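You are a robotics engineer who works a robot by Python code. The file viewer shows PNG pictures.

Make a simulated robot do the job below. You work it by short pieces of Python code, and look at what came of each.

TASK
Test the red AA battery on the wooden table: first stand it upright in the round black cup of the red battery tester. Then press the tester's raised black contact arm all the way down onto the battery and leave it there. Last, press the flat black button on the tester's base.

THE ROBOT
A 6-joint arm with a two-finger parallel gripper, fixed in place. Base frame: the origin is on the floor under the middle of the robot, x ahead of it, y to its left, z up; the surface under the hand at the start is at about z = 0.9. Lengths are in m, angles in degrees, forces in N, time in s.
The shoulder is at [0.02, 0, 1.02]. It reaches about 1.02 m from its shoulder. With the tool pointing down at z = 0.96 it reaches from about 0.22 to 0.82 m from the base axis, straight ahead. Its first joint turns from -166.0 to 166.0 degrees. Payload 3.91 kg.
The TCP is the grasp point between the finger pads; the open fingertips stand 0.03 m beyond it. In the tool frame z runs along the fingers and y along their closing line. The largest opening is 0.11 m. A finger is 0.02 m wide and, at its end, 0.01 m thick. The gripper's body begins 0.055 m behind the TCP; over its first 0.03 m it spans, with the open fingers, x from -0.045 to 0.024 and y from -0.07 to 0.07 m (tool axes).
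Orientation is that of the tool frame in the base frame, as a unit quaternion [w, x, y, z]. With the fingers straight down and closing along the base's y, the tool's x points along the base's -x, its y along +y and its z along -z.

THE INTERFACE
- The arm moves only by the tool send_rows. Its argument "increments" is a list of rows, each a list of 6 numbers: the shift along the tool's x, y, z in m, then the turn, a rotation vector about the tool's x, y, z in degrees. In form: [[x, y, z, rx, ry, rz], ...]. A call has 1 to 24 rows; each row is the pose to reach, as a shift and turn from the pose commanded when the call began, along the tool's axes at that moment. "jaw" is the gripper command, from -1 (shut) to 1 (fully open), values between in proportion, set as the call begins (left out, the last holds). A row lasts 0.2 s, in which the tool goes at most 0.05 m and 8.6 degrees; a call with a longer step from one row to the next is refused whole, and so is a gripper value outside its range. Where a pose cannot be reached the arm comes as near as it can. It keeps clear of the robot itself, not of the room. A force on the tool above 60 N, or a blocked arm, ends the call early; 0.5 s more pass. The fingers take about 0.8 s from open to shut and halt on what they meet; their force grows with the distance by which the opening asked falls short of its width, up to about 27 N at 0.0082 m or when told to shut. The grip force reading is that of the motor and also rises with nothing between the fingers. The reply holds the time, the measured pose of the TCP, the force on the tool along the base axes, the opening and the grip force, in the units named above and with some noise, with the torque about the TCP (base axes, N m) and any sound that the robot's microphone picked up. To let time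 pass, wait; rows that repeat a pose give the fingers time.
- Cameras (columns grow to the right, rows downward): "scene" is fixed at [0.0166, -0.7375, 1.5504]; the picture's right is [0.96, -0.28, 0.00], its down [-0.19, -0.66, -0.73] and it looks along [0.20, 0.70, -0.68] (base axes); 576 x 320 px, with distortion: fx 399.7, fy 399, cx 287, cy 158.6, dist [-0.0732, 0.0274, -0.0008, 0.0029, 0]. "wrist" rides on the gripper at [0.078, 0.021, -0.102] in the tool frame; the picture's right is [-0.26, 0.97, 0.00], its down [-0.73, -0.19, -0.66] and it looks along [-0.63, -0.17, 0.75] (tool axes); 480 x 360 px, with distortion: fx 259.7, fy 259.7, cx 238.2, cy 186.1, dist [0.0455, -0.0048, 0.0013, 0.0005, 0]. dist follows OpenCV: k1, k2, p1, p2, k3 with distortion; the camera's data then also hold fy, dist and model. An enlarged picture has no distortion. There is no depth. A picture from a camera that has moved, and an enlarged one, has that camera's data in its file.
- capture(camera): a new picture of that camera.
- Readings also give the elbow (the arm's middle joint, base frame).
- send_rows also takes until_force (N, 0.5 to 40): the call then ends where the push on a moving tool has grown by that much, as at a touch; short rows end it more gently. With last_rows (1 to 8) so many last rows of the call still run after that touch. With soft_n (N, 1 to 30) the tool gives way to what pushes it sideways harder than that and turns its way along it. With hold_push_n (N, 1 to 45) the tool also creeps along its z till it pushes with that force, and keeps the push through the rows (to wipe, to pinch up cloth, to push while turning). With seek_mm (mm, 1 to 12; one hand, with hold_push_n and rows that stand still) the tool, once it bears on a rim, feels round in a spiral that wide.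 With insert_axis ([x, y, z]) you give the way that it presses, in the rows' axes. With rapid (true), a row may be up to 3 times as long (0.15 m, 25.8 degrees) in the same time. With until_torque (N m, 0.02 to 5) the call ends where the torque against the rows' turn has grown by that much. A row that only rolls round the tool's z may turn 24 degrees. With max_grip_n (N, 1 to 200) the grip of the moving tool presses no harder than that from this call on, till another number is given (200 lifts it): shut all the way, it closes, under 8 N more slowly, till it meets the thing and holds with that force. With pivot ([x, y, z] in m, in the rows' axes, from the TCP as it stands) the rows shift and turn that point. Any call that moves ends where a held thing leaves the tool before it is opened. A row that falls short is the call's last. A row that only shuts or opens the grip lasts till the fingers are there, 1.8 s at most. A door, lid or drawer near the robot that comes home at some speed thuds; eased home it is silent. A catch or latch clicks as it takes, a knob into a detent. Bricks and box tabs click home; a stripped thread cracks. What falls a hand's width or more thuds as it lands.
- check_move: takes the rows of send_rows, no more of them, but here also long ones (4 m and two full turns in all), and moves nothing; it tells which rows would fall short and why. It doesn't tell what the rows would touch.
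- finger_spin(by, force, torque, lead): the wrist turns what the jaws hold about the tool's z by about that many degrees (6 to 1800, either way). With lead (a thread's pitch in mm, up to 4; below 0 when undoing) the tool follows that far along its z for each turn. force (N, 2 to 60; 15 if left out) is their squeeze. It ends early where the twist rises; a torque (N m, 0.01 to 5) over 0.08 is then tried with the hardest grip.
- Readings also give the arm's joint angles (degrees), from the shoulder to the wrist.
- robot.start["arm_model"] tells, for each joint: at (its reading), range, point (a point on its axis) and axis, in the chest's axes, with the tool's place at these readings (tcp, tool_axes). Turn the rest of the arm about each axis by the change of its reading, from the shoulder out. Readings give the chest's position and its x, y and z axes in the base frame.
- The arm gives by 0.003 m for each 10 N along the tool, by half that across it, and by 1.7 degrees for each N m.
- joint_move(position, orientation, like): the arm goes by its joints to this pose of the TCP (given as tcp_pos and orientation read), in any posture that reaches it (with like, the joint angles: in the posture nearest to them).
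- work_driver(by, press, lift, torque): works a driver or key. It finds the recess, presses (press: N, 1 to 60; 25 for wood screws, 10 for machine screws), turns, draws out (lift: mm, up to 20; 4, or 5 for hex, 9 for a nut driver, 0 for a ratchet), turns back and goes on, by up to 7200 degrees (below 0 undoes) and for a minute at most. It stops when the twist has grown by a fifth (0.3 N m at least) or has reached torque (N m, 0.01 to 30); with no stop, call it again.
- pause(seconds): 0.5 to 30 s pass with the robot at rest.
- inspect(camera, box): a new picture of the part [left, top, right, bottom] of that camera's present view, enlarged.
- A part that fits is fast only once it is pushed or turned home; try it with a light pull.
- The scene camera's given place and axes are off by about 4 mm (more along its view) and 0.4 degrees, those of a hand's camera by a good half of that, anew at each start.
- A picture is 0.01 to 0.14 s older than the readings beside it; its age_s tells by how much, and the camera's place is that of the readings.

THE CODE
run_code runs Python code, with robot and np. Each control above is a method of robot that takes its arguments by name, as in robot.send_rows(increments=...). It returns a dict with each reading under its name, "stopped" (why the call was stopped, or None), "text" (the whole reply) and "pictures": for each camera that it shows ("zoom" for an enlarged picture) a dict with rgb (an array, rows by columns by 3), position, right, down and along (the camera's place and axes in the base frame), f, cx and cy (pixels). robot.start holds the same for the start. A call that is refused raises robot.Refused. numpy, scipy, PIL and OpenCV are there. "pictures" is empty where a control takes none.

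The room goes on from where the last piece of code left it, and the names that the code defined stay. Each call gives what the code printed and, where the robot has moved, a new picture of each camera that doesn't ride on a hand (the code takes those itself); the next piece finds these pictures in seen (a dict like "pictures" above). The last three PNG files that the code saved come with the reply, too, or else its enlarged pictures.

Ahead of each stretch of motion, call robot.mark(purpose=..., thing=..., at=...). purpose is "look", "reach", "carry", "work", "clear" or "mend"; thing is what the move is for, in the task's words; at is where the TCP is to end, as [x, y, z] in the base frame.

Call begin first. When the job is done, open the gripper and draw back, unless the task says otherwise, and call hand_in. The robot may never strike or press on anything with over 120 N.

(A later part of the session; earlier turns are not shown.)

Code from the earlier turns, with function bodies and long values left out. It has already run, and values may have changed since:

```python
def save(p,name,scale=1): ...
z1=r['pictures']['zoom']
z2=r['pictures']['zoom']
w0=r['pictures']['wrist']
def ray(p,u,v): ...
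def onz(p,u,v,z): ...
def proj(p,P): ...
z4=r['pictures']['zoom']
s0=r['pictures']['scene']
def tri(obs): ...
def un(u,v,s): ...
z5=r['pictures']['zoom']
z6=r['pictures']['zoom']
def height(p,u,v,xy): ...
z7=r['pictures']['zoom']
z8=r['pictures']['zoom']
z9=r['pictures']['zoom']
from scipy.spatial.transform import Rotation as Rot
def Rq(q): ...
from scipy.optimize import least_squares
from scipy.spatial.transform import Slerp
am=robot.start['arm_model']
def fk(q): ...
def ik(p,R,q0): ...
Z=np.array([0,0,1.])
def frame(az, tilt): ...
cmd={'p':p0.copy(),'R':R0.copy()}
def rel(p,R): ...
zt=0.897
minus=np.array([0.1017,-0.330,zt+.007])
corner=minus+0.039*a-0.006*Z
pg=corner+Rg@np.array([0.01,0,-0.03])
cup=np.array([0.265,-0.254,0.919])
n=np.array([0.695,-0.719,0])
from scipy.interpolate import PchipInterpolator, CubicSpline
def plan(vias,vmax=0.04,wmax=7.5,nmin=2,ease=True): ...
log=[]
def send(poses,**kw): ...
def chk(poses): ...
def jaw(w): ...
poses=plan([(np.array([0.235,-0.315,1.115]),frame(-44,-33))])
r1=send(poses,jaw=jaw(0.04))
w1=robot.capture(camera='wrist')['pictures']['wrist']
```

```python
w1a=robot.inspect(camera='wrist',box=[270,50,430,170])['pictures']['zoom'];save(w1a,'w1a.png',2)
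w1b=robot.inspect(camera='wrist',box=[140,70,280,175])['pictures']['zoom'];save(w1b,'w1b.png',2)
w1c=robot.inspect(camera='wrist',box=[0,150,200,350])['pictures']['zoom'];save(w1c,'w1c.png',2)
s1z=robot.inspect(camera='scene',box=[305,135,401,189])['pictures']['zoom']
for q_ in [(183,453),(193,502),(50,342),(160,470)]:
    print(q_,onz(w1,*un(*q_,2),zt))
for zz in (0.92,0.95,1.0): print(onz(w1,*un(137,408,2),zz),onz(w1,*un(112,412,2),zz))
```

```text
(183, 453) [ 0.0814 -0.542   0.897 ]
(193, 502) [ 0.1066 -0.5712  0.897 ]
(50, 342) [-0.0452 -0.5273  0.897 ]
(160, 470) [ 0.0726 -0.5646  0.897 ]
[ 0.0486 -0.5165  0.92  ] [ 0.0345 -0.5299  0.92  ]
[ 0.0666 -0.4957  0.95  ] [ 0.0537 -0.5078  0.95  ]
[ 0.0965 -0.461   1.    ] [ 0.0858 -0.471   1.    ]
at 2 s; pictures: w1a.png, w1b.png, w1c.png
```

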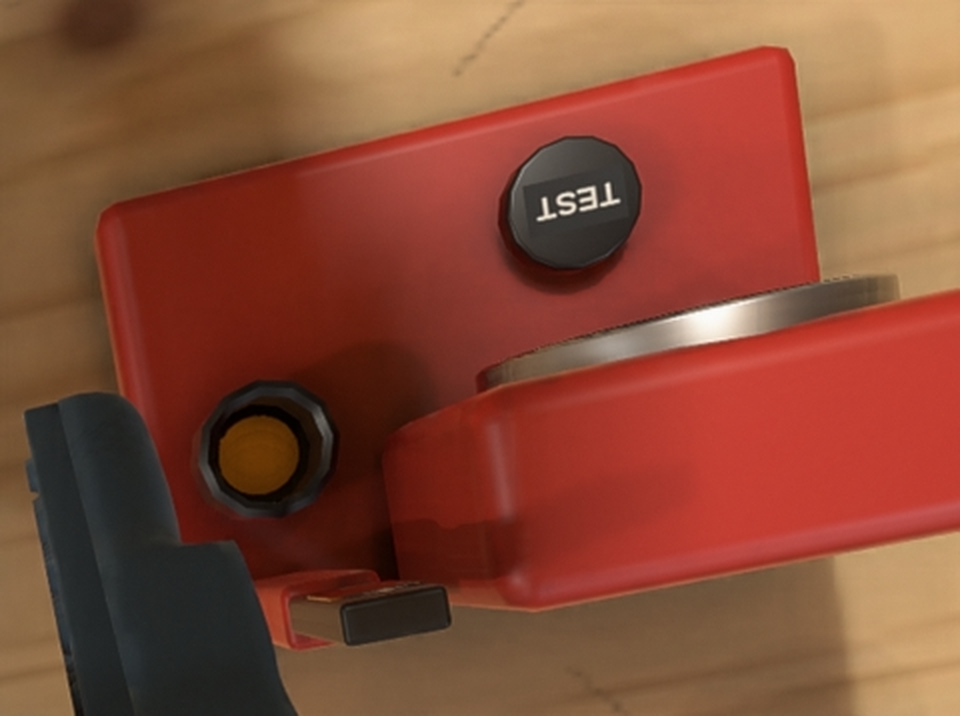

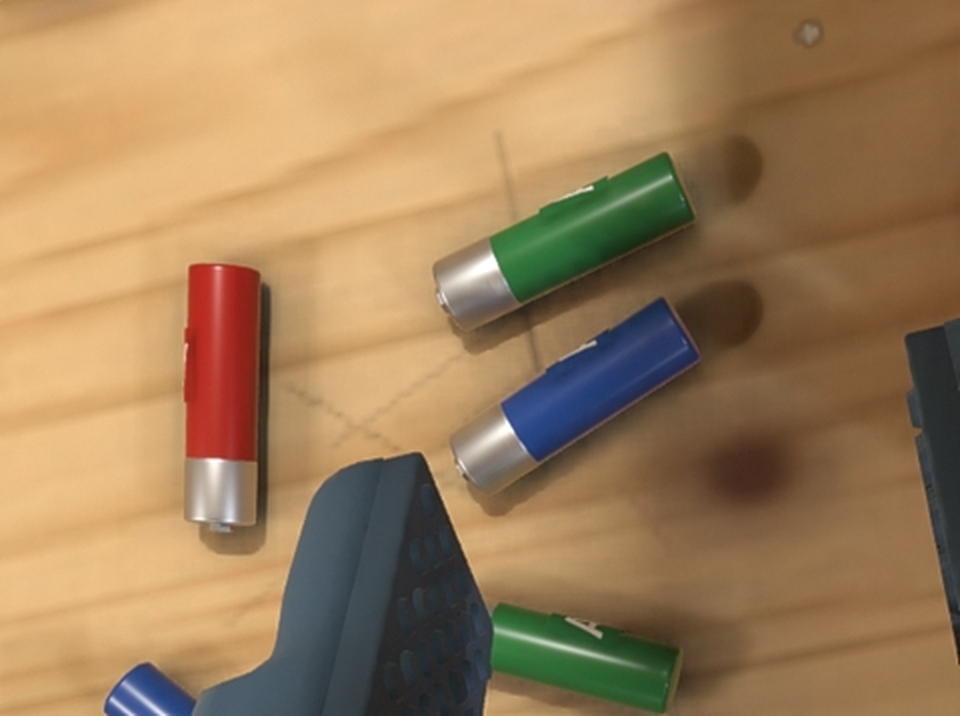

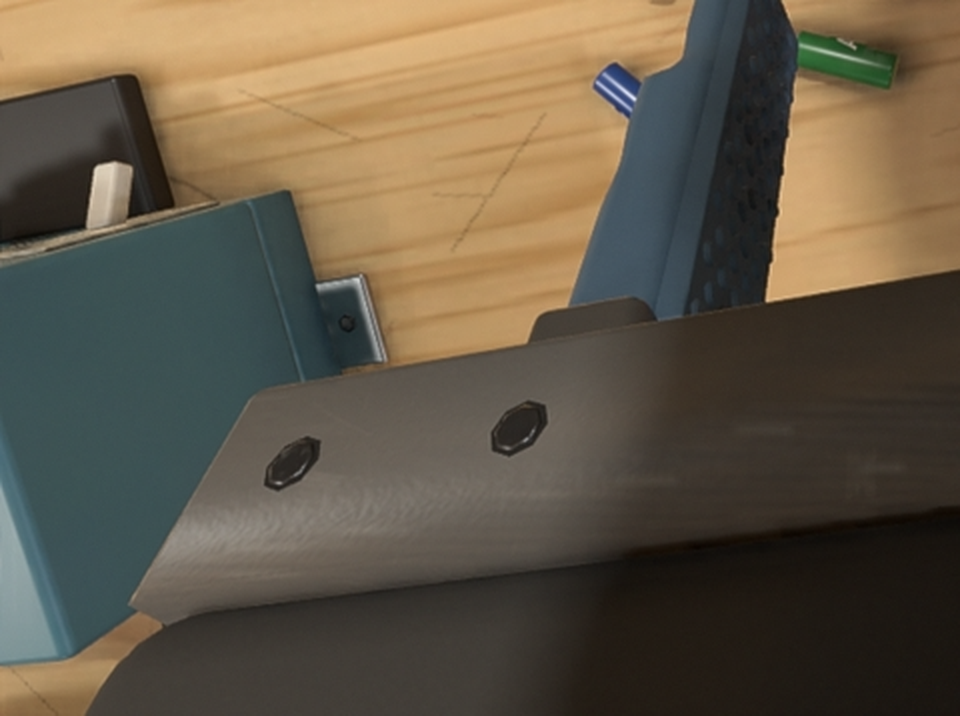

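```python
def tag(p,r=None):
    if r is not None: p['tp']=np.array(r['tcp_pos']);p['tR']=Rq(r['orientation'])
    return p
for p in (w0,z8,z9): tag(p,robot.start)
for p in (w1,w1a,w1b,w1c): tag(p,r1)
def corr(p,x=None):
    x=X if x is None else x
    q=dict(p)
    if 'tR' in p:
        dp=p['tR']@x[0:3];dR=Rot.from_rotvec(p['tR']@x[3:6]).as_matrix()
    else:
        dp=x[6:9];dR=Rot.from_rotvec(x[9:12]).as_matrix()
    q['position']=np.array(p['position'])+dp
    for k in('right','down','along'): q[k]=dR@np.array(p[k])
    return q
def O(p,u,v,s=2,sig=0.0005): return (p,*un(u,v,s),sig)
feats={
 'k1':(True,[O(w0,363,131,sig=.001),O(z1,535,266,1,.001)]),
 'k2':(True,[O(w0,634,314,sig=.001),O(s0,1156,356,2.5,.0015)]),
 'k3':(True,[O(w0,818,39,sig=.001),O(s0,921,310,2.5,.002)]),
 'k4':(True,[O(w0,426,198,sig=.001),O(s0,1100,504,2.5,.001)]),
 'k5':(True,[O(w0,620,28,sig=.001),O(z5,902,199,2,.001)]),
 'k6':(True,[O(w1b,750,470,sig=.001),O(z2,348,77,1,.001)]),
 'k7':(True,[O(w1,570,105,sig=.001),O(z1,124,203,1,.001)]),
 'spot':(True,[O(w1b,809,33),O(z1,119,250,1)]),
 'button':(False,[O(w1a,576,202),O(z5,423,426)]),
 'cup':(False,[O(w1a,270,448),O(z6,503,271)]),
 'armA':(False,[O(w1a,340,602),O(z5,647,378)]),
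 'armB':(False,[O(w1a,346,646),O(z5,681,390)]),
 'armC':(False,[O(w1a,452,628),O(z5,712,338)]),
 'armD':(False,[O(w1a,446,585),O(z5,680,328)]),
 'rnub':(False,[O(w1b,221,529),O(z4,596,405)]),
 'gnub':(False,[O(w1b,442,300),O(z4,577,62)]),
 'bnub':(False,[O(w1b,461,469),O(z4,741,156)]),
}
# fingertip corners: (obs, reading, sx, sy)
fing=[(O(z8,516,80),robot.start,1,-1),(O(z8,593,213),robot.start,-1,-1),(O(z9,202,102),robot.start,1,1),(O(z9,205,272),robot.start,-1,1),
 (O(w1b,421,452),r1,1,-1),(O(w1b,905,334),r1,1,1),(O(w1a,24,411),r1,1,1),
 (O(z7,218,179),robot.start,1,1),(O(z7,328,164),robot.start,-1,1),(O(z7,601,556),robot.start,1,-1)]
extra=[]
def perp(ob,P,x):
    o,d=ray(corr(ob[0],x),ob[1],ob[2]);e=P-o;return (e-(e@d)*d)/ob[3]
def BA():
    global X,PT
    names=list(feats)
    x0=np.r_[np.zeros(12),0.897,0.009,0.0005,0.03,np.concatenate([tri([o[:3] for o in feats[k][1]])[0] for k in names])]
    def res(x):
        r=[x[0:3]/.0025,x[3:6]/np.radians(.25),x[6:9]/.005,x[9:12]/np.radians(.4),[(x[12]-.9)/.01,(x[13]-.0095)/.001,(x[14]-.0005)/.001,(x[15]-.03)/.0015]]
        for i,k in enumerate(names):
            P=x[16+3*i:19+3*i]
            for ob in feats[k][1]: r.append(perp(ob,P,x))
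            if feats[k][0]: r.append([(P[2]-x[12])/.0002])
            if k.endswith('nub'): r.append([(P[2]-x[12]-.007)/.0005])
        for ob,rd,sx,sy in fing:
            P=np.array(rd['tcp_pos'])+Rq(rd['orientation'])@np.array([sx*x[13],sy*(rd['grip_width']/2+x[14]),x[15]])
            r.append(perp(ob,P,x))
        for e in extra: r.append(e(x))
        return np.concatenate(r)
    s=least_squares(res,x0,x_scale=0.001,loss='soft_l1');X=s.x
    sd=np.sqrt(np.diag(np.linalg.inv(s.jac.T@s.jac)))
    print('cost',s.cost,len(s.fun),'max',np.abs(s.fun).max());print('wrist',X[:3],np.degrees(X[3:6]),'scene',X[6:9],np.degrees(X[9:12]),'zt,finger',X[12:16],sd[12:16])
    PT={k:X[16+3*i:19+3*i] for i,k in enumerate(names)}
    for i,k in enumerate(names): print(k,PT[k],sd[16+3*i:19+3*i],[round(float(np.linalg.norm(perp(ob,PT[k],X))*ob[3]*1000),2) for ob in feats[k][1]])
BA()
zt=X[12]
print(onz(corr(w1b),*un(225,268,2),zt+.007),onz(corr(w1b),*un(220,521,2),zt+.007))
print(onz(corr(z4),*un(370,216,2),zt+.007),onz(corr(z4),*un(590,400,2),zt+.007))
```

```text
cost 23.919152307355088 159 max 3.740559226753287
wrist [ 0.0024 -0.0019 -0.0026] [-0.0735  0.2556  0.1472] scene [-0.0061 -0.0003 -0.0028] [ 0.1705 -0.0911 -0.1168] zt,finger [0.895  0.0104 0.0005 0.0295] [0.0033 0.0004 0.0004 0.0013]
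k1 [ 0.4257 -0.3198  0.895 ] [0.002  0.0013 0.0033] [0.2, 0.26]
k2 [ 0.6508 -0.1312  0.895 ] [0.0036 0.002  0.0033] [0.21, 0.7]
k3 [0.4542 0.0028 0.895 ] [0.0023 0.0024 0.0033] [0.49, 2.69]
k4 [ 0.4867 -0.2899  0.895 ] [0.0023 0.0013 0.0033] [0.65, 0.61]
k5 [ 0.4114 -0.126   0.895 ] [0.0019 0.0015 0.0033] [0.52, 0.61]
k6 [ 0.2055 -0.3039  0.895 ] [0.0013 0.0013 0.0033] [0.22, 0.27]
k7 [ 0.1846 -0.1927  0.895 ] [0.0016 0.0016 0.0033] [0.95, 0.93]
spot [ 0.1703 -0.2311  0.895 ] [0.0013 0.0013 0.0033] [0.11, 0.12]
button [ 0.2835 -0.1817  0.9199] [0.0011 0.0021 0.0042] [0.1, 0.1]
cup [ 0.2617 -0.2505  0.9328] [0.001  0.0013 0.0035] [0.03, 0.03]
armA [ 0.2752 -0.2747  1.0248] [0.0008 0.0009 0.0027] [0.18, 0.18]
armB [ 0.2792 -0.279   1.0253] [0.0008 0.0009 0.0027] [0.05, 0.05]
armC [ 0.289  -0.2693  1.0248] [0.0009 0.001  0.0028] [0.2, 0.2]
armD [ 0.2853 -0.2651  1.024 ] [0.0008 0.001  0.0028] [0.02, 0.02]
rnub [ 0.1233 -0.3713  0.9019] [0.0015 0.0011 0.0033] [0.23, 0.23]
gnub [ 0.1382 -0.3095  0.9019] [0.0014 0.0011 0.0033] [0.09, 0.1]
bnub [ 0.1586 -0.3345  0.902 ] [0.0013 0.0011 0.0033] [0.06, 0.06]
[ 0.0983 -0.3276  0.902 ] [ 0.1226 -0.3701  0.902 ]
[ 0.0978 -0.3286  0.902 ] [ 0.1224 -0.3703  0.902 ]
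at 2 s; pictures: none, as the robot has not moved
```

```python
minus=np.array([0.098,-0.328,zt+.007]);azb=-59.9;a=np.array([np.cos(np.radians(azb)),np.sin(np.radians(azb)),0])
Rg=frame(azb,-45);pg=minus+0.039*a-0.006*Z+Rg@np.array([0.01,0,-0.03])
poses=plan([(np.array([0.15,-0.362,1.02]),frame(-57,-43)),(pg+0.032*Z,Rg)])
chk(poses)
robot.mark(purpose='reach',thing='red AA battery',at=[float(v) for v in pg])
r2=send(poses)
w2=tag(robot.capture(camera='wrist')['pictures']['wrist'],r2);save(w2,'w2.png',2)
w2a=tag(robot.inspect(camera='wrist',box=[170,50,370,200])['pictures']['zoom'],r2);save(w2a,'w2a.png',2)
s2=robot.inspect(camera='scene',box=[240,235,336,289])['pictures']['zoom'];save(s2,'s2.png',2)
```

```text
6 every row is in reach
time: 4.0
tcp_pos: [0.1238, -0.3736, 0.9559]
orientation: [-0.331, 0.463, 0.8, 0.192]
ft_force: [-0.3, -0.2, 1.2]
wrist_torque: [0.0, 0.0, 0.01]
grip_width: 0.0403
grip_force: 0.1
joint angles: [70.6, 37.7, 0.0, 90.2, -7.3, 96.7, -8.3]
elbow: [0.0958, -0.2175, 1.3686]
joints allow a turn about the tool's z of: [180.0, -160.0]
chest position: [-0.0013, 0.0004, 1.0196]
chest axes: [[1.0, 0.0, 0.0], [0.0, 1.0, 0.0], [0.0, 0.0, 1.0]]
cmd [ 0.1247 -0.374   0.9563] err [-0.0009  0.0004 -0.0004] [ 0.0005 -0.0456 -0.2367]
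at 4 s; pictures: scene, w2.png, w2a.png, s2.png
```

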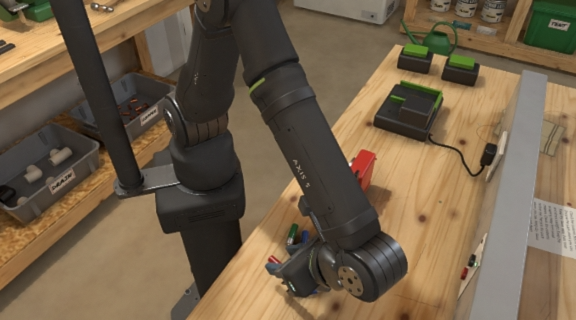

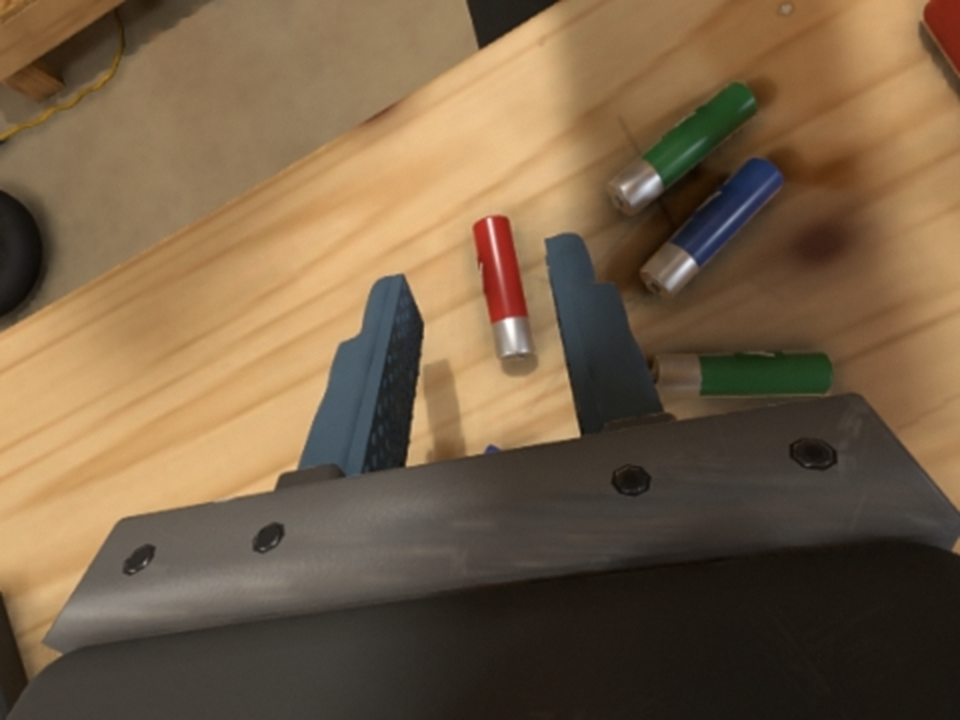

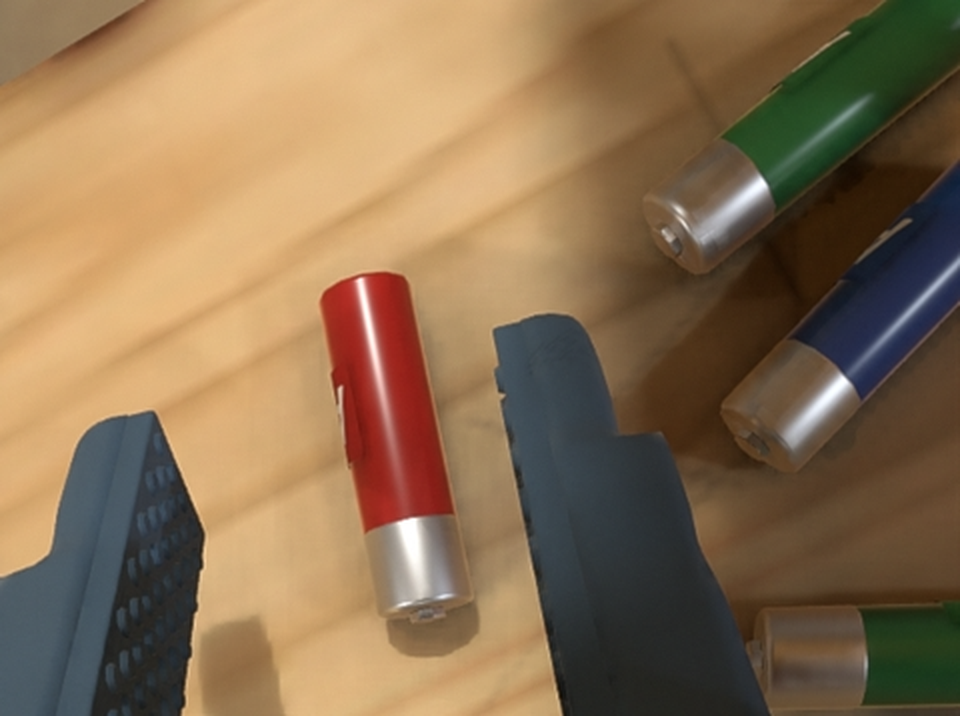

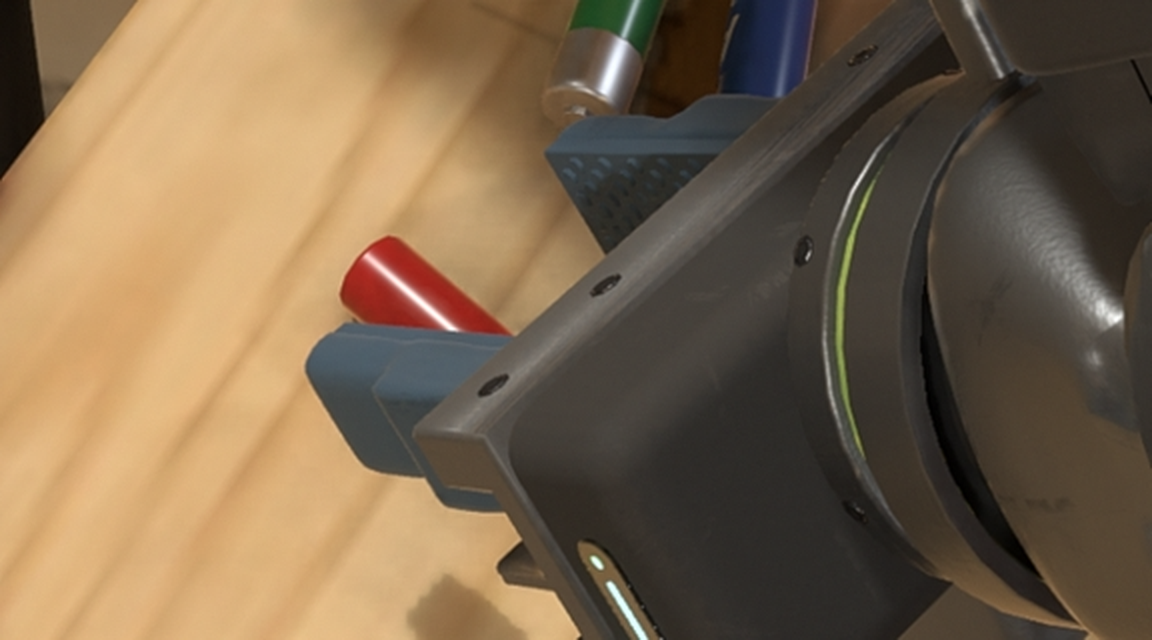

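```python
feats['k3']=(True,[O(w0,818,39,sig=.002),O(s0,923,310,2.5,.003)])
feats['spot'][1].append(O(w2,786,9));feats['k6'][1].append(O(w2,822,243,sig=.001))
feats['rnub'][1].append(O(w2a,428,617));feats['gnub'][1].append(O(w2a,666,243));feats['bnub'][1].append(O(w2a,751,446))
fing+= [(O(w2a,154,410),r2,1,-1),(O(w2a,204,531),r2,-1,-1),(O(w2a,493,328),r2,1,1),(O(s2,544,152),r2,1,1),(O(s2,347,323),r2,1,-1)]
BA();zt=X[12]
m_=onz(corr(w2a),*un(364,291,2),zt+.007);p_=onz(corr(w2a),*un(426,607,2),zt+.007)
print(m_,p_,np.linalg.norm(p_-m_),np.degrees(np.arctan2(*(p_-m_)[1::-1])))
print('dia',np.linalg.norm(onz(corr(w2a),*un(364,533,2),zt+.007)-onz(corr(w2a),*un(457,515,2),zt+.007)))
```

```text
cost 43.11089939284755 189 max 5.39771846619419
wrist [ 0.0016 -0.003  -0.0039] [-0.2708 -0.1579 -0.0442] scene [-0.0047  0.0019 -0.009 ] [ 0.3246 -0.721   0.0889] zt,finger [0.9014 0.0102 0.0003 0.0269] [0.0016 0.0004 0.0002 0.0014]
k1 [ 0.4286 -0.3183  0.9014] [0.0012 0.0011 0.0016] [0.21, 0.26]
k2 [ 0.6525 -0.13    0.9014] [0.0019 0.0015 0.0016] [0.18, 0.42]
k3 [0.4564 0.0018 0.9014] [0.0022 0.0025 0.0016] [0.35, 0.82]
k4 [ 0.4892 -0.2884  0.9014] [0.0014 0.0012 0.0016] [0.59, 0.57]
k5 [ 0.4139 -0.1264  0.9014] [0.0012 0.0015 0.0016] [0.68, 0.9]
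k6 [ 0.2094 -0.3057  0.9014] [0.0009 0.0012 0.0016] [0.61, 0.51, 0.2]
k7 [ 0.1885 -0.1965  0.9014] [0.0012 0.0014 0.0016] [0.92, 0.97]
spot [ 0.1747 -0.2342  0.9014] [0.0006 0.0013 0.0016] [0.47, 0.18, 0.4]
button [ 0.285  -0.1866  0.9291] [0.0008 0.0015 0.0022] [0.03, 0.03]
cup [ 0.264  -0.2536  0.9405] [0.0007 0.0011 0.0018] [0.01, 0.01]
armA [ 0.2765 -0.2771  1.0306] [0.0007 0.0009 0.0017] [0.27, 0.27]
armB [ 0.2804 -0.2814  1.0311] [0.0007 0.0008 0.0017] [0.17, 0.17]
armC [ 0.29   -0.2719  1.0308] [0.0007 0.0009 0.0017] [0.07, 0.07]
armD [ 0.2863 -0.2678  1.0301] [0.0007 0.0009 0.0017] [0.08, 0.08]
rnub [ 0.1286 -0.3724  0.9081] [0.0007 0.001  0.0016] [0.2, 0.38, 0.15]
gnub [ 0.1433 -0.3116  0.9083] [0.0007 0.0011 0.0016] [0.1, 0.37, 0.44]
bnub [ 0.1634 -0.336   0.9084] [0.0007 0.001  0.0016] [0.29, 0.25, 0.43]
[ 0.1042 -0.3295  0.9084] [ 0.1279 -0.371   0.9084] 0.04778561178027868 -60.28710243506619
dia 0.01375222166828007
at 4 s; pictures: none, as the robot has not moved
```

```python
for ob,rd,sx,sy in fing:
    R=Rq(rd['orientation']);P=np.array(rd['tcp_pos'])+R@np.array([sx*X[13],sy*(rd['grip_width']/2+X[14]),X[15]])
    print('wrist' if 'tR' in ob[0] else 'scene',rd['time'],sx,sy,(R.T@perp(ob,P,X)*ob[3]*1000).round(2))
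# wrist-only triangulation, no correction
for k in ('spot','k6','rnub','gnub','bnub'):
    print(k,tri([o[:3] for o in feats[k][1] if 'tR' in o[0]]),tri([o[:3] for o in feats[k][1]]))
for p in (w0,w1,w1a,w1b,w2,w2a):
    print(p['tR'].T@(p['position']-p['tp']),p['tR'].T@p['along'],p['tR'].T@p['right'],p['f'],p['cx'],p['cy'])
```

```text
wrist 0.0 1 -1 [ 2.52 -0.78  0.89]
wrist 0.0 -1 -1 [ 1.29 -0.48  0.59]
wrist 0.0 1 1 [2.7  0.65 1.25]
wrist 0.0 -1 1 [1.52 0.6  0.86]
wrist 2.3 1 -1 [-0.55  0.89 -0.02]
wrist 2.3 1 1 [-0.48  0.44 -0.25]
wrist 2.3 1 1 [-0.42  0.43 -0.23]
scene 0.0 1 1 [0.17 0.04 0.13]
scene 0.0 -1 1 [-0.61 -0.3  -0.22]
scene 0.0 1 -1 [0.18 0.07 0.11]
wrist 4.0 1 -1 [-0.38 -0.57 -0.36]
wrist 4.0 -1 -1 [-1.62 -0.4  -1.18]
wrist 4.0 1 1 [-0.35 -1.28 -0.16]
scene 4.0 1 1 [-0.37 -0.65  0.18]
scene 4.0 1 -1 [-0.17  0.09 -0.1 ]
spot (array([ 0.175 , -0.2331,  0.9005]), [0.0003, 0.0003]) (array([ 0.1746, -0.2326,  0.8981]), [0.0003, 0.0012, 0.0013])
k6 (array([ 0.2092, -0.3038,  0.9008]), [0.0, 0.0]) (array([ 0.2096, -0.3039,  0.8973]), [0.0007, 0.0013, 0.0015])
rnub (array([ 0.13  , -0.3695,  0.908 ]), [0.0001, 0.0001]) (array([ 0.1282, -0.3704,  0.9005]), [0.001, 0.0006, 0.0015])
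gnub (array([ 0.1444, -0.3095,  0.9076]), [0.0004, 0.0004]) (array([ 0.1432, -0.3091,  0.9023]), [0.0008, 0.0012, 0.0018])
bnub (array([ 0.1642, -0.3336,  0.9085]), [0.0002, 0.0002]) (array([ 0.1635, -0.3338,  0.9024]), [0.0011, 0.0013, 0.0019])
[ 0.0752  0.0221 -0.1019] [-0.6347 -0.1701  0.7538] [-0.2597  0.9657 -0.0009] 259.7 238.2 186.1
[ 0.0785  0.0214 -0.1021] [-0.6332 -0.1686  0.7555] [-0.2578  0.9662 -0.0005] 259.7 238.2 186.1
[ 0.0785  0.0214 -0.1021] [-0.6332 -0.1686  0.7555] [-0.2578  0.9662 -0.0005] 783.8 -90.3 406.4
[ 0.0785  0.0214 -0.1021] [-0.6332 -0.1686  0.7555] [-0.2578  0.9662 -0.0005] 893.8 336.0 396.5
[ 0.0784  0.023  -0.103 ] [-0.6308 -0.1682  0.7575] [-0.2591  0.9658 -0.0012] 259.7 238.2 186.1
[ 0.0784  0.023  -0.103 ] [-0.6308 -0.1682  0.7575] [-0.2591  0.9658 -0.0012] 626.4 164.9 324.8
at 4 s; pictures: none, as the robot has not moved
```

```python
for i in range(4):
    r=robot.capture(camera='wrist');p=r['pictures']['wrist']
    print(p['position'],p['along'],p['right'],{k:v for k,v in r.items() if k!='pictures'})
print(robot.start['pictures'].keys())
print(w0['position'],z8['position'],z9['position'])
for rd in (robot.start,r1,r2): print(rd['tcp_pos'],fk(rd['joint angles'])[0])
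```

```text
[ 0.1523 -0.3773  1.0842] [-0.1897 -0.0061 -0.9818] [ 0.9294  0.3213 -0.1816] {'stopped': None, 'text': 'taken', 'taken': ''}
[ 0.1523 -0.3773  1.0842] [-0.1897 -0.0061 -0.9818] [ 0.9294  0.3213 -0.1816] {'stopped': None, 'text': 'taken', 'taken': ''}
[ 0.1523 -0.3773  1.0842] [-0.1897 -0.0061 -0.9818] [ 0.9294  0.3213 -0.1816] {'stopped': None, 'text': 'taken', 'taken': ''}
[ 0.1523 -0.3773  1.0842] [-0.1897 -0.0061 -0.9818] [ 0.9294  0.3213 -0.1816] {'stopped': None, 'text': 'taken', 'taken': ''}
dict_keys(['scene', 'wrist'])
[ 0.3326 -0.2025  1.3169] [ 0.3326 -0.2025  1.3169] [ 0.3326 -0.2025  1.3169]
[0.4078, -0.2244, 1.215] [ 0.4084 -0.2242  1.2152]
[0.2345, -0.3148, 1.1147] [ 0.2351 -0.3144  1.1155]
[0.1238, -0.3736, 0.9559] [ 0.1243 -0.374   0.9565]
at 4 s; pictures: none, as the robot has not moved
```

```python
import io,contextlib
mount=np.array([0.0784,0.0212,-0.102]);Cm=w1['tR'].T@np.c_[w1['right'],w1['down'],w1['along']]
st=dict(robot.start)
fing=[(o,st if rd['time']==0 else rd,sx,sy) for o,rd,sx,sy in fing]
groups=[(st,[w0,z8,z9]),(r1,[w1,w1a,w1b,w1c]),(r2,[w2,w2a])]
def hyp(h):
    for rd,ps in groups:
        rd.setdefault('raw',(rd['tcp_pos'],rd['orientation']))
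        for p in ps: p.setdefault('raw',{k:np.array(p[k]) for k in('position','right','down','along')})
        rd['tcp_pos'],rd['orientation']=rd['raw']
        for p in ps: p.update(p['raw'])
        if h==1:
            p=ps[0];R=Rot.from_matrix(np.c_[p['right'],p['down'],p['along']]@Cm.T);q=R.as_quat()
            rd['tcp_pos']=p['position']-R.as_matrix()@mount;rd['orientation']=[q[3],*q[:3]]
        elif h==2:
            R=Rq(rd['orientation']);C=R@Cm
            for p in ps: p.update(position=np.array(rd['tcp_pos'])+R@mount,right=C[:,0],down=C[:,1],along=C[:,2])
for h in (1,2):
    hyp(h)
    b=io.StringIO()
    with contextlib.redirect_stdout(b): BA()
    print(h,'\n'.join(b.getvalue().split('\n')[:2]));zt=X[12]
    m_=onz(corr(w2a),*un(364,291,2),zt+.007);p_=onz(corr(w2a),*un(426,607,2),zt+.007)
    print(m_,p_,np.linalg.norm(p_-m_),np.degrees(np.arctan2(*(p_-m_)[1::-1])),PT['cup'],'tcp',r2['tcp_pos'],Rq(r2['orientation']).T@(p_-r2['tcp_pos']))
```

```text
1 cost 14.377994998380073 189 max 2.6953284868115763
wrist [ 0.0018 -0.0017 -0.0064] [-0.1086 -0.3078 -0.0729] scene [-0.0006 -0.0009 -0.0062] [ 0.3851 -0.5935  0.2292] zt,finger [0.9031 0.0096 0.0008 0.026 ] [0.0014 0.0002 0.0002 0.0014]
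[ 0.1061 -0.3309  0.9101] [ 0.1299 -0.3723  0.9101] 0.04776253969920209 -60.16539054220572 [ 0.2659 -0.2544  0.9424] tcp [ 0.1256 -0.373   0.9567] [-0.0341  0.004   0.0317]
2 cost 7.823526534186508 189 max 1.6422363101674178
wrist [ 0.0004 -0.0013 -0.002 ] [0.017  0.1146 0.0658] scene [ 0.0015  0.002  -0.0082] [ 0.2802 -0.0911  0.2391] zt,finger [0.8988 0.0095 0.0006 0.0302] [0.0011 0.0002 0.0002 0.001 ]
[ 0.1025 -0.3288  0.9058] [ 0.1263 -0.3702  0.9058] 0.04775894908749946 -60.03209054661392 [ 0.2629 -0.2524  0.937 ] tcp [0.1238, -0.3736, 0.9559] [-0.0342  0.0038  0.0366]
at 4 s; pictures: none, as the robot has not moved
```

```python
azb=-60.0;a=np.array([np.cos(np.radians(azb)),np.sin(np.radians(azb)),0])
minus=m_.copy();Rg=frame(azb,-45)
corner=minus+0.038*a;corner[2]=0.9005
pg=corner+Rg@np.array([0.01,0,-0.03]);print(pg)
robot.mark(purpose='reach',thing='red AA battery',at=[float(v) for v in pg])
r3=send(plan([(pg+0.012*Z,Rg),(pg,Rg)],vmax=0.006,ease=False),until_force=5)
w3=tag(robot.inspect(camera='wrist',box=[170,50,370,200])['pictures']['zoom'],r3);save(w3,'w3.png',2)
```

```text
[ 0.1285 -0.374   0.9288]
time: 5.5
tcp_pos: [0.128, -0.3741, 0.9299]
orientation: [-0.33, 0.464, 0.799, 0.193]
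ft_force: [-0.5, -0.1, 0.0]
wrist_torque: [-0.03, 0.0, 0.02]
grip_width: 0.0403
grip_force: 0.0
joint angles: [70.1, 40.3, 0.0, 90.7, -7.0, 93.6, -7.5]
elbow: [0.1051, -0.2341, 1.36]
joints allow a turn about the tool's z of: [180.0, -160.0]
chest position: [-0.0013, 0.0004, 1.0196]
chest axes: [[1.0, 0.0, 0.0], [0.0, 1.0, 0.0], [0.0, 0.0, 1.0]]
cmd [ 0.1285 -0.374   0.9288] err [-0.0005 -0.0001  0.0011] [ 0.0232 -0.1303 -0.3413]
at 6 s; pictures: scene, w3.png
```

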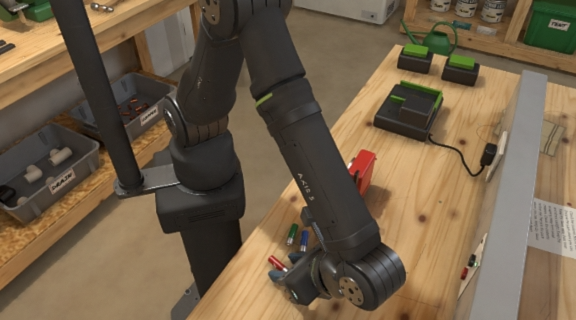

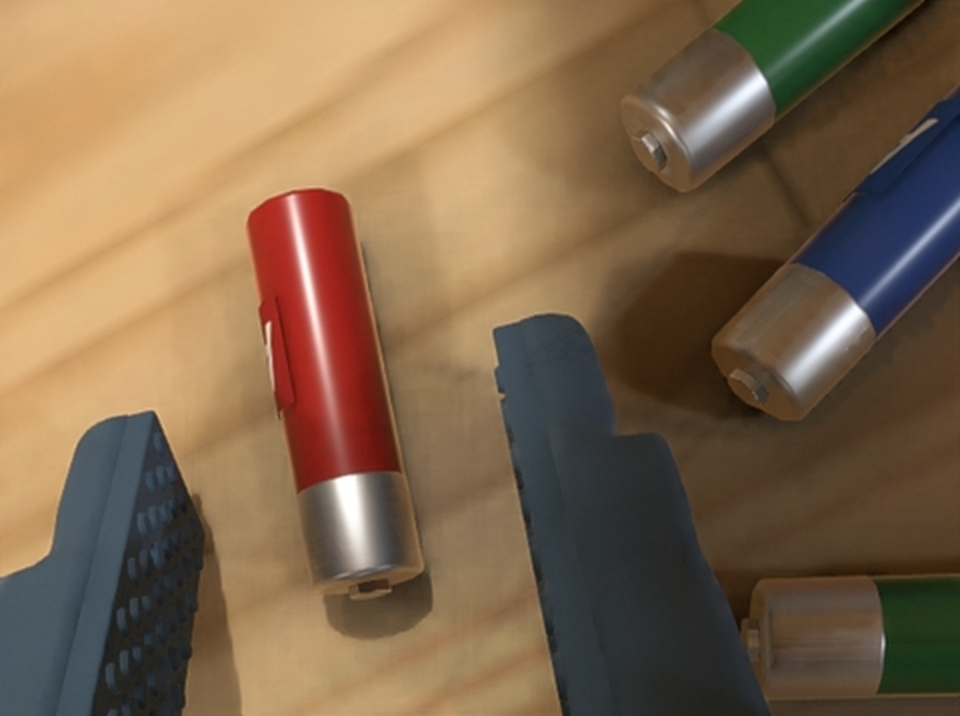

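```python
def tag(p,r):
    R=Rq(r['orientation']);C=R@Cm
    p.setdefault('raw',{k:np.array(p[k]) for k in('position','right','down','along')})
    p.update(tp=np.array(r['tcp_pos']),tR=R,position=np.array(r['tcp_pos'])+R@mount,right=C[:,0],down=C[:,1],along=C[:,2]);return p
tag(w3,r3)
feats['rnub'][1].append(O(w3,371,593));feats['gnub'][1].append(O(w3,648,153));feats['bnub'][1].append(O(w3,746,389))
b=io.StringIO()
with contextlib.redirect_stdout(b): BA()
print('\n'.join(b.getvalue().split('\n')[:2]));zt=X[12]
dz=float(np.clip(0.9016-(zt+0.001),0,0.0012));print(dz)
pg=pg-dz*Z
r4=send([(pg,Rg)]*4,jaw=-1)
w4=tag(robot.inspect(camera='wrist',box=[170,50,370,200])['pictures']['zoom'],r4);save(w4,'w4.png',2)
```

```text
cost 8.757591744208902 198 max 1.6124193170571572
wrist [ 0.0006 -0.0011 -0.002 ] [0.0675 0.0658 0.0891] scene [ 0.0011  0.0022 -0.0081] [ 0.2555 -0.1204  0.221 ] zt,finger [0.899  0.0095 0.0006 0.0302] [0.0011 0.0002 0.0002 0.001 ]
0.0012
time: 6.4
tcp_pos: [0.1283, -0.3731, 0.9282]
orientation: [-0.33, 0.464, 0.799, 0.193]
ft_force: [0.8, 0.7, 0.0]
mean force: [0.21, -0.07, -0.21]
wrist_torque: [0.0, 0.0, 0.04]
grip_width: 0.0119
grip_force: 26.9
joint angles: [70.1, 40.4, 0.0, 90.7, -7.0, 93.4, -7.5]
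elbow: [0.1046, -0.2342, 1.3569]
joints allow a turn about the tool's z of: [180.0, -160.0]
chest position: [-0.0013, 0.0004, 1.0196]
chest axes: [[1.0, 0.0, 0.0], [0.0, 1.0, 0.0], [0.0, 0.0, 1.0]]
cmd [ 0.1285 -0.374   0.9276] err [-0.0002  0.0009  0.0006] [ 0.0232 -0.1303 -0.3413]
at 6 s; pictures: scene, w4.png
```

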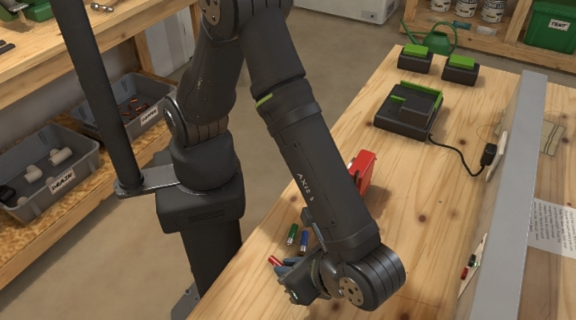

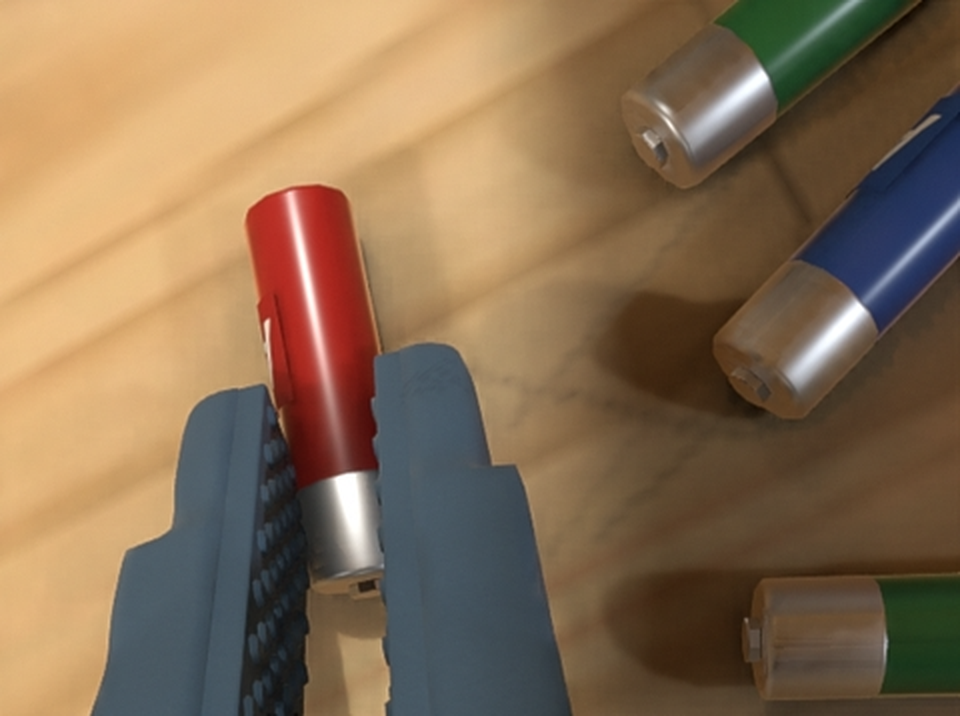

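```python
R4=Rq(r4['orientation']);p4=np.array([0.1281,-0.3738,0.9284])
m4=onz(corr(w4),*un(298,211,2),zt+.007)
minus_t=R4.T@(m4-np.array(r4['tcp_pos']));print(minus_t);minus_t[1]=0
ax_t=R4.T@a;ax_t[1]=0;ax_t/=np.linalg.norm(ax_t);print(ax_t)
cup=PT['cup'].copy();print(cup)
U=np.array([-0.695,0.719,0]);V=np.array([0.719,0.695,0])
boxes={'base':([-.038,-.028,.89],[.052,.107,.920]),'meter':([-.036,.024,.9],[.005,.107,.996]),'post':([-.035,-.008,.9],[-.025,.008,.981]),'arm':([-.033,-.007,.9],[-.026,.007,1.029]),'cup':([-.013,-.013,.9],[.013,.013,.938]),'table':([-1,-1,0],[1,1,.9])}
def grid(lo,hi,n=4): return np.array(np.meshgrid(*[np.linspace(l,h,n) for l,h in zip(lo,hi)])).reshape(3,-1).T
def hand(w):
    f=np.r_[grid([-.01,w/2,.005],[.01,w/2+.01,.03]),grid([-.012,w/2,-.055],[.012,w/2+.02,.005],6)]
    return {'fing':np.r_[f,f*[1,-1,1]],'body':grid([-.045,-.07,-.12],[.024,.07,-.055],10),'cam':grid([.05,-.005,-.15],[.115,.05,-.085],6)}
def clear(poses,parts):
    out={}
    for p,R in poses:
        for pn,pts in parts.items():
            W=p+pts@R.T;L=np.c_[(W-cup)@U,(W-cup)@V,W[:,2]]
            for bn,(lo,hi) in boxes.items():
                d=np.linalg.norm(np.maximum(0,np.maximum(np.array(lo)-L,L-np.array(hi))),axis=1).min()
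                out[pn,bn]=min(out.get((pn,bn),9),d)
    print({k:round(float(v),4) for k,v in out.items() if v<0.03})
bat=np.array([minus_t+s*ax_t+.007*(np.cos(t)*np.array([0,1,0])+np.sin(t)*np.cross(ax_t,[0,1,0])) for s in np.linspace(0,.05,5) for t in np.arange(0,6.28,.785)])
Rp=frame(0,45)
ppre=cup+0.013*Z-Rp@minus_t
sl=Slerp([0,1],Rot.from_matrix([Rg,Rp]))
vias=[(pg+[0.002,0.003,0.035],sl(0.03).as_matrix()),(np.array([0.165,-0.315,1.02]),sl(0.5).as_matrix()),(ppre+[-0.02,-0.005,0.015],sl(0.93).as_matrix()),(ppre,Rp)]
poses=plan(vias,vmax=0.025)
clear(poses[1:],{**hand(0.012),'bat':bat});chk(poses)
q=np.array(r4['joint angles'])
for p,R in poses: q=ik(p,R,q);print(q.round(0),p+R@minus_t)
```

```text
[0.0205 0.     0.0519]
[-0.7077  0.     -0.7065]
[ 0.2629 -0.2526  0.9371]
{('fing', 'meter'): 0.0088, ('fing', 'post'): 0.0111, ('fing', 'arm'): 0.0102, ('bat', 'meter'): 0.017, ('bat', 'post'): 0.018, ('bat', 'arm'): 0.019, ('bat', 'cup'): 0.0121}
15 every row is in reach
[70. 39.  0. 91. -7. 94. -8.] [ 0.1033 -0.3294  0.9174]
[ 70.  36.  -0.  91.  -7.  95. -10.] [ 0.1047 -0.328   0.9373]
[ 70.  31.  -0.  94.  -5.  91. -15.] [ 0.1081 -0.3262  0.9476]
[ 70.  26.  -0.  96.  -3.  87. -21.] [ 0.1138 -0.3219  0.9564]
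[ 70.  21.   0. 100.  -1.  83. -26.] [ 0.1217 -0.3156  0.9634]
[ 70.  17.   0. 103.   2.  79. -32.] [ 0.1313 -0.3083  0.9682]
[ 70.  13.  -0. 106.   6.  74. -38.] [ 0.1421 -0.301   0.9703]
[ 71.   9.  -0. 110.  11.  69. -46.] [ 0.1538 -0.2944  0.9692]
[ 72.   6.   0. 113.  16.  65. -54.] [ 0.1663 -0.2874  0.9668]
[ 73.   3.  -0. 117.  22.  61. -63.] [ 0.1801 -0.2793  0.9651]
[ 74.   1.   0. 121.  30.  58. -74.] [ 0.1953 -0.271   0.964 ]
[ 74.  -0.   0. 124.  38.  55. -85.] [ 0.2124 -0.2633  0.9634]
[ 75.  -1.  -0. 127.  47.  54. -97.] [ 0.2318 -0.2571  0.9632]
[  74.    1.   -0.  129.   56.   52. -109.] [ 0.251  -0.2538  0.9575]
[  73.    3.    0.  130.   61.   51. -115.] [ 0.2629 -0.2526  0.9501]
at 6 s; pictures: scene
```

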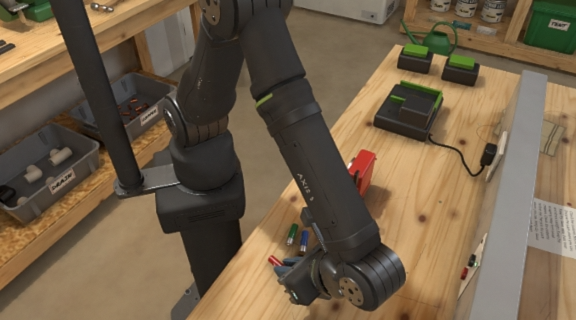

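```python
poses=plan(vias,vmax=0.017,wmax=7)
clear(poses[1:],{**hand(0.012),'bat':bat});chk(poses)
pp=ppre-0.029*Z
robot.mark(purpose='carry',thing='red AA battery',at=[float(v) for v in pp])
r5=send(poses)
w5=tag(robot.capture(camera='wrist')['pictures']['wrist'],r5);save(w5,'w5.png',2)
w5a=tag(robot.inspect(camera='wrist',box=[130,20,370,200])['pictures']['zoom'],r5);save(w5a,'w5a.png',2)
s5=robot.inspect(camera='scene',box=[290,160,386,214])['pictures']['zoom'];save(s5,'s5.png',2)
```

```text
{('fing', 'meter'): 0.0088, ('fing', 'post'): 0.0111, ('fing', 'arm'): 0.0102, ('fing', 'table'): 0.0217, ('bat', 'meter'): 0.017, ('bat', 'post'): 0.018, ('bat', 'arm'): 0.019, ('bat', 'cup'): 0.0121, ('bat', 'table'): 0.0201}
18 every row is in reach
time: 10.4
tcp_pos: [0.2405, -0.2513, 1.0019]
orientation: [0.384, 0.001, 0.923, -0.004]
ft_force: [-0.5, 1.1, -2.1]
wrist_torque: [-0.02, -0.02, 0.0]
grip_width: 0.0118
grip_force: 27.2
joint angles: [73.3, 2.7, 0.0, 130.3, 61.1, 50.6, -115.7]
elbow: [0.0145, 0.0092, 1.4415]
joints allow a turn about the tool's z of: [280.0, -50.0]
chest position: [-0.0013, 0.0005, 1.0196]
chest axes: [[1.0, 0.0, 0.0], [0.0, 1.0, -0.0001], [0.0, 0.0001, 1.0]]
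cmd [ 0.2407 -0.2526  1.0013] err [-0.0002  0.0013  0.0006] [-0.3797 -0.178  -0.2814]
at 10 s; pictures: scene, w5.png, w5a.png, s5.png
```

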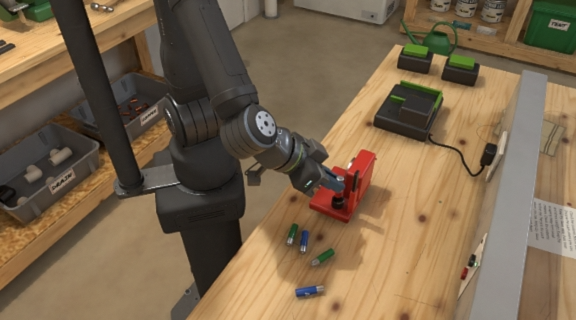

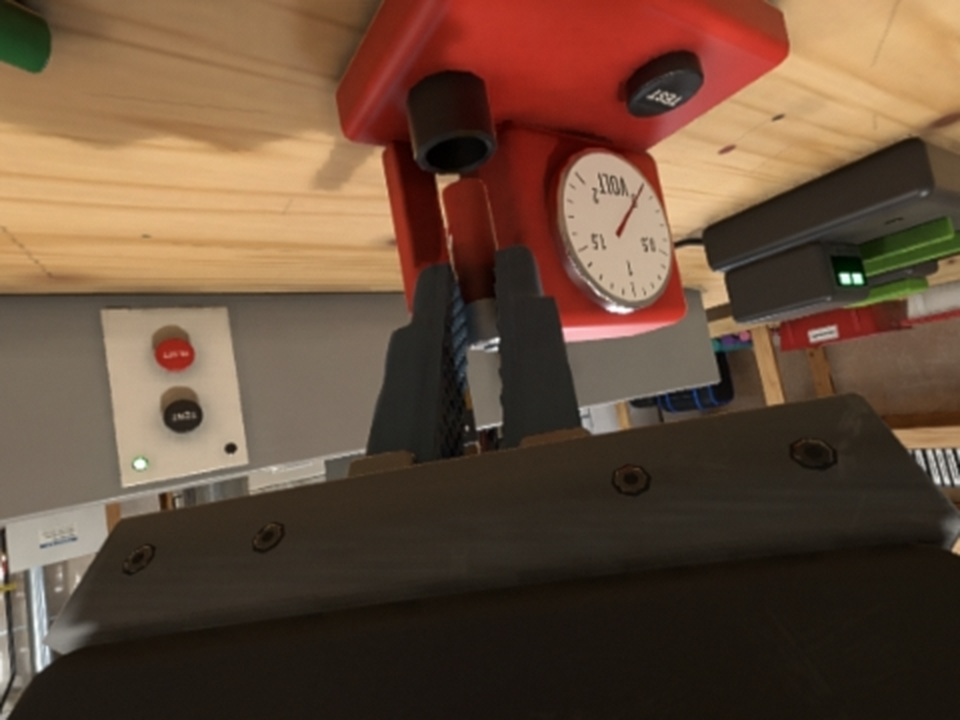

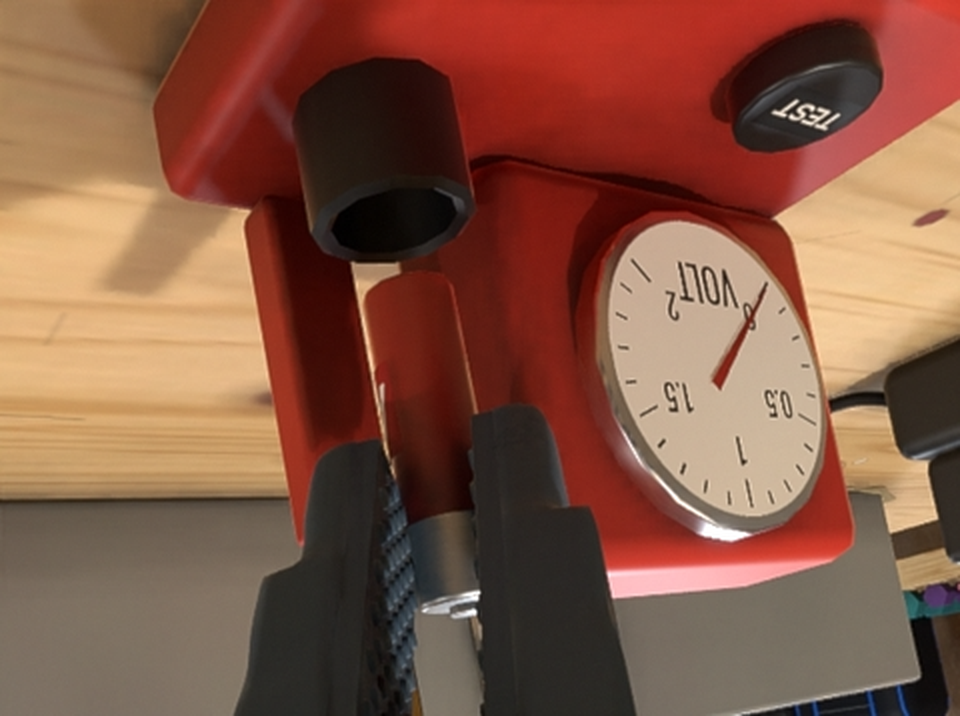

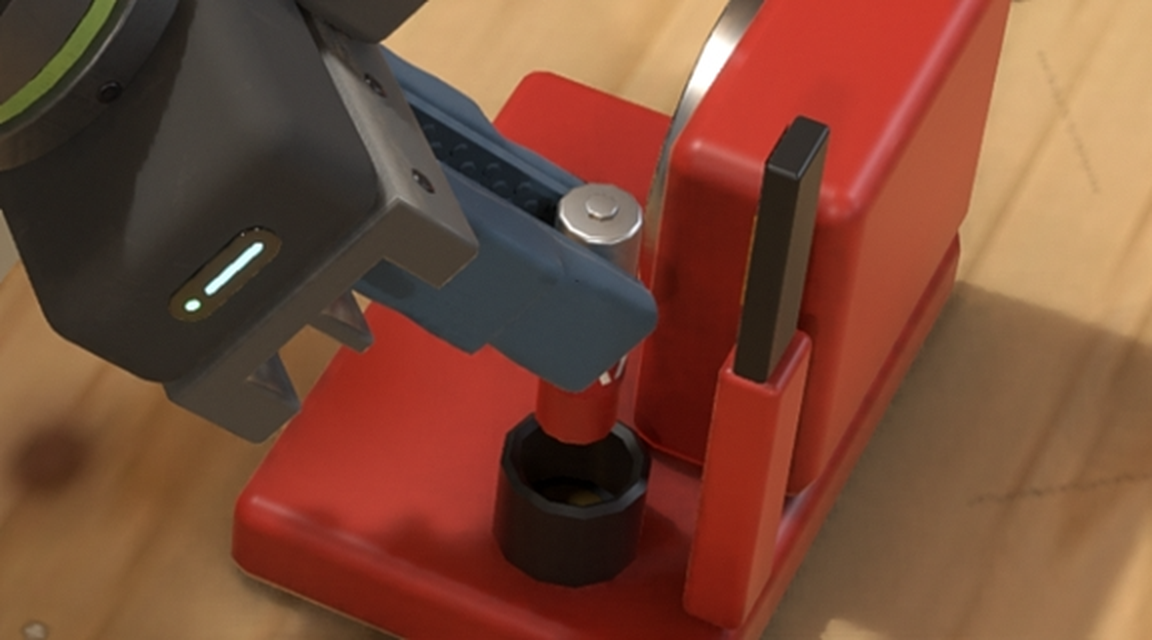

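```python
feats['cup'][1].extend([O(w5a,392,219),O(s5,575,463)])
feats['button'][1].append(O(w5a,808,107));feats['k5'][1].append(O(w5a,931,218,sig=.001))
feats['bbot']=(False,[O(w5a,409,291),O(s5,576,414)])
feats['btop']=(False,[O(w5a,463,613),O(s5,602,205)])
b=io.StringIO()
with contextlib.redirect_stdout(b): BA()
print('\n'.join(l for l in b.getvalue().split('\n') if l[:1]!='k' and 'nub' not in l));zt=X[12]
print('pred',np.array(r5['tcp_pos'])+Rq(r5['orientation'])@minus_t)
print(PT['cup']-PT['bbot'],PT['btop']-PT['bbot'])
```

```text
cost 14.137714842381664 222 max 2.0990200302052857
wrist [ 0.0012 -0.0011 -0.003 ] [ 0.1351  0.0942 -0.0258] scene [ 0.0017  0.0002 -0.0105] [ 0.5175 -0.1506  0.2998] zt,finger [0.9006 0.0097 0.0008 0.03  ] [0.0008 0.0002 0.0002 0.0009]
spot [ 0.1727 -0.2337  0.9006] [0.0005 0.0007 0.0008] [0.26, 0.32, 0.19]
button [ 0.2833 -0.1854  0.9274] [0.0007 0.0007 0.0008] [0.25, 0.41, 0.52]
cup [ 0.2627 -0.2524  0.9382] [0.0006 0.0005 0.0006] [0.15, 0.17, 0.36, 0.41]
armA [ 0.2763 -0.2758  1.0278] [0.0006 0.0007 0.0013] [0.26, 0.26]
armB [ 0.2802 -0.2801  1.0282] [0.0006 0.0006 0.0013] [0.14, 0.14]
armC [ 0.2898 -0.2705  1.0278] [0.0006 0.0007 0.0013] [0.12, 0.12]
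armD [ 0.2861 -0.2664  1.0271] [0.0006 0.0007 0.0013] [0.06, 0.06]
bbot [ 0.262  -0.2518  0.9501] [0.0008 0.0006 0.0007] [0.44, 0.45]
btop [ 0.2616 -0.2521  1.0002] [0.0007 0.0005 0.0007] [0.09, 0.09]

pred [ 0.2628 -0.2517  0.9508]
[ 0.0007 -0.0006 -0.012 ] [-0.0004 -0.0004  0.05  ]
at 10 s; pictures: none, as the robot has not moved
```

```python
p_=cmd['p']+np.array([0.0003,-0.0006,0])
ds=[0.005,0.010,0.015,0.019,0.022,0.0245,0.026,0.0273,0.0285,0.0297,0.031,0.032]
robot.mark(purpose='carry',thing='red AA battery',at=[float(v) for v in p_-0.029*Z])
r6=send([(p_-d*Z,Rp) for d in ds],until_force=3.5)
w6=tag(robot.inspect(camera='wrist',box=[130,40,370,220])['pictures']['zoom'],r6);save(w6,'w6.png',2)
s6=robot.inspect(camera='scene',box=[290,160,386,214])['pictures']['zoom'];save(s6,'s6.png',2)
print('bottom',np.array(r6['tcp_pos'])+Rq(r6['orientation'])@minus_t)
```

```text
time: 12.8
tcp_pos: [0.2412, -0.2522, 0.9753]
orientation: [0.383, 0.002, 0.924, -0.003]
ft_force: [-0.1, -0.4, -0.3]
wrist_torque: [0.02, 0.03, 0.06]
grip_width: 0.0118
grip_force: 27.3
joint angles: [73.0, 7.0, 0.0, 131.7, 65.5, 47.9, -122.1]
elbow: [0.0263, -0.0186, 1.4422]
joints allow a turn about the tool's z of: [290.0, -50.0]
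chest position: [-0.0013, 0.0004, 1.0196]
chest axes: [[1.0, 0.0, 0.0], [0.0, 1.0, 0.0], [0.0, 0.0, 1.0]]
stopped in row 9: the force on the tool changed by as much as was asked; the commanded pose now lies on the row's line, as far along as the tool got
cmd [ 0.2412 -0.2522  0.9753] err [0. 0. 0.] [0. 0. 0.]
bottom [ 0.2634 -0.2525  0.9241]
at 13 s; pictures: scene, w6.png, s6.png
```

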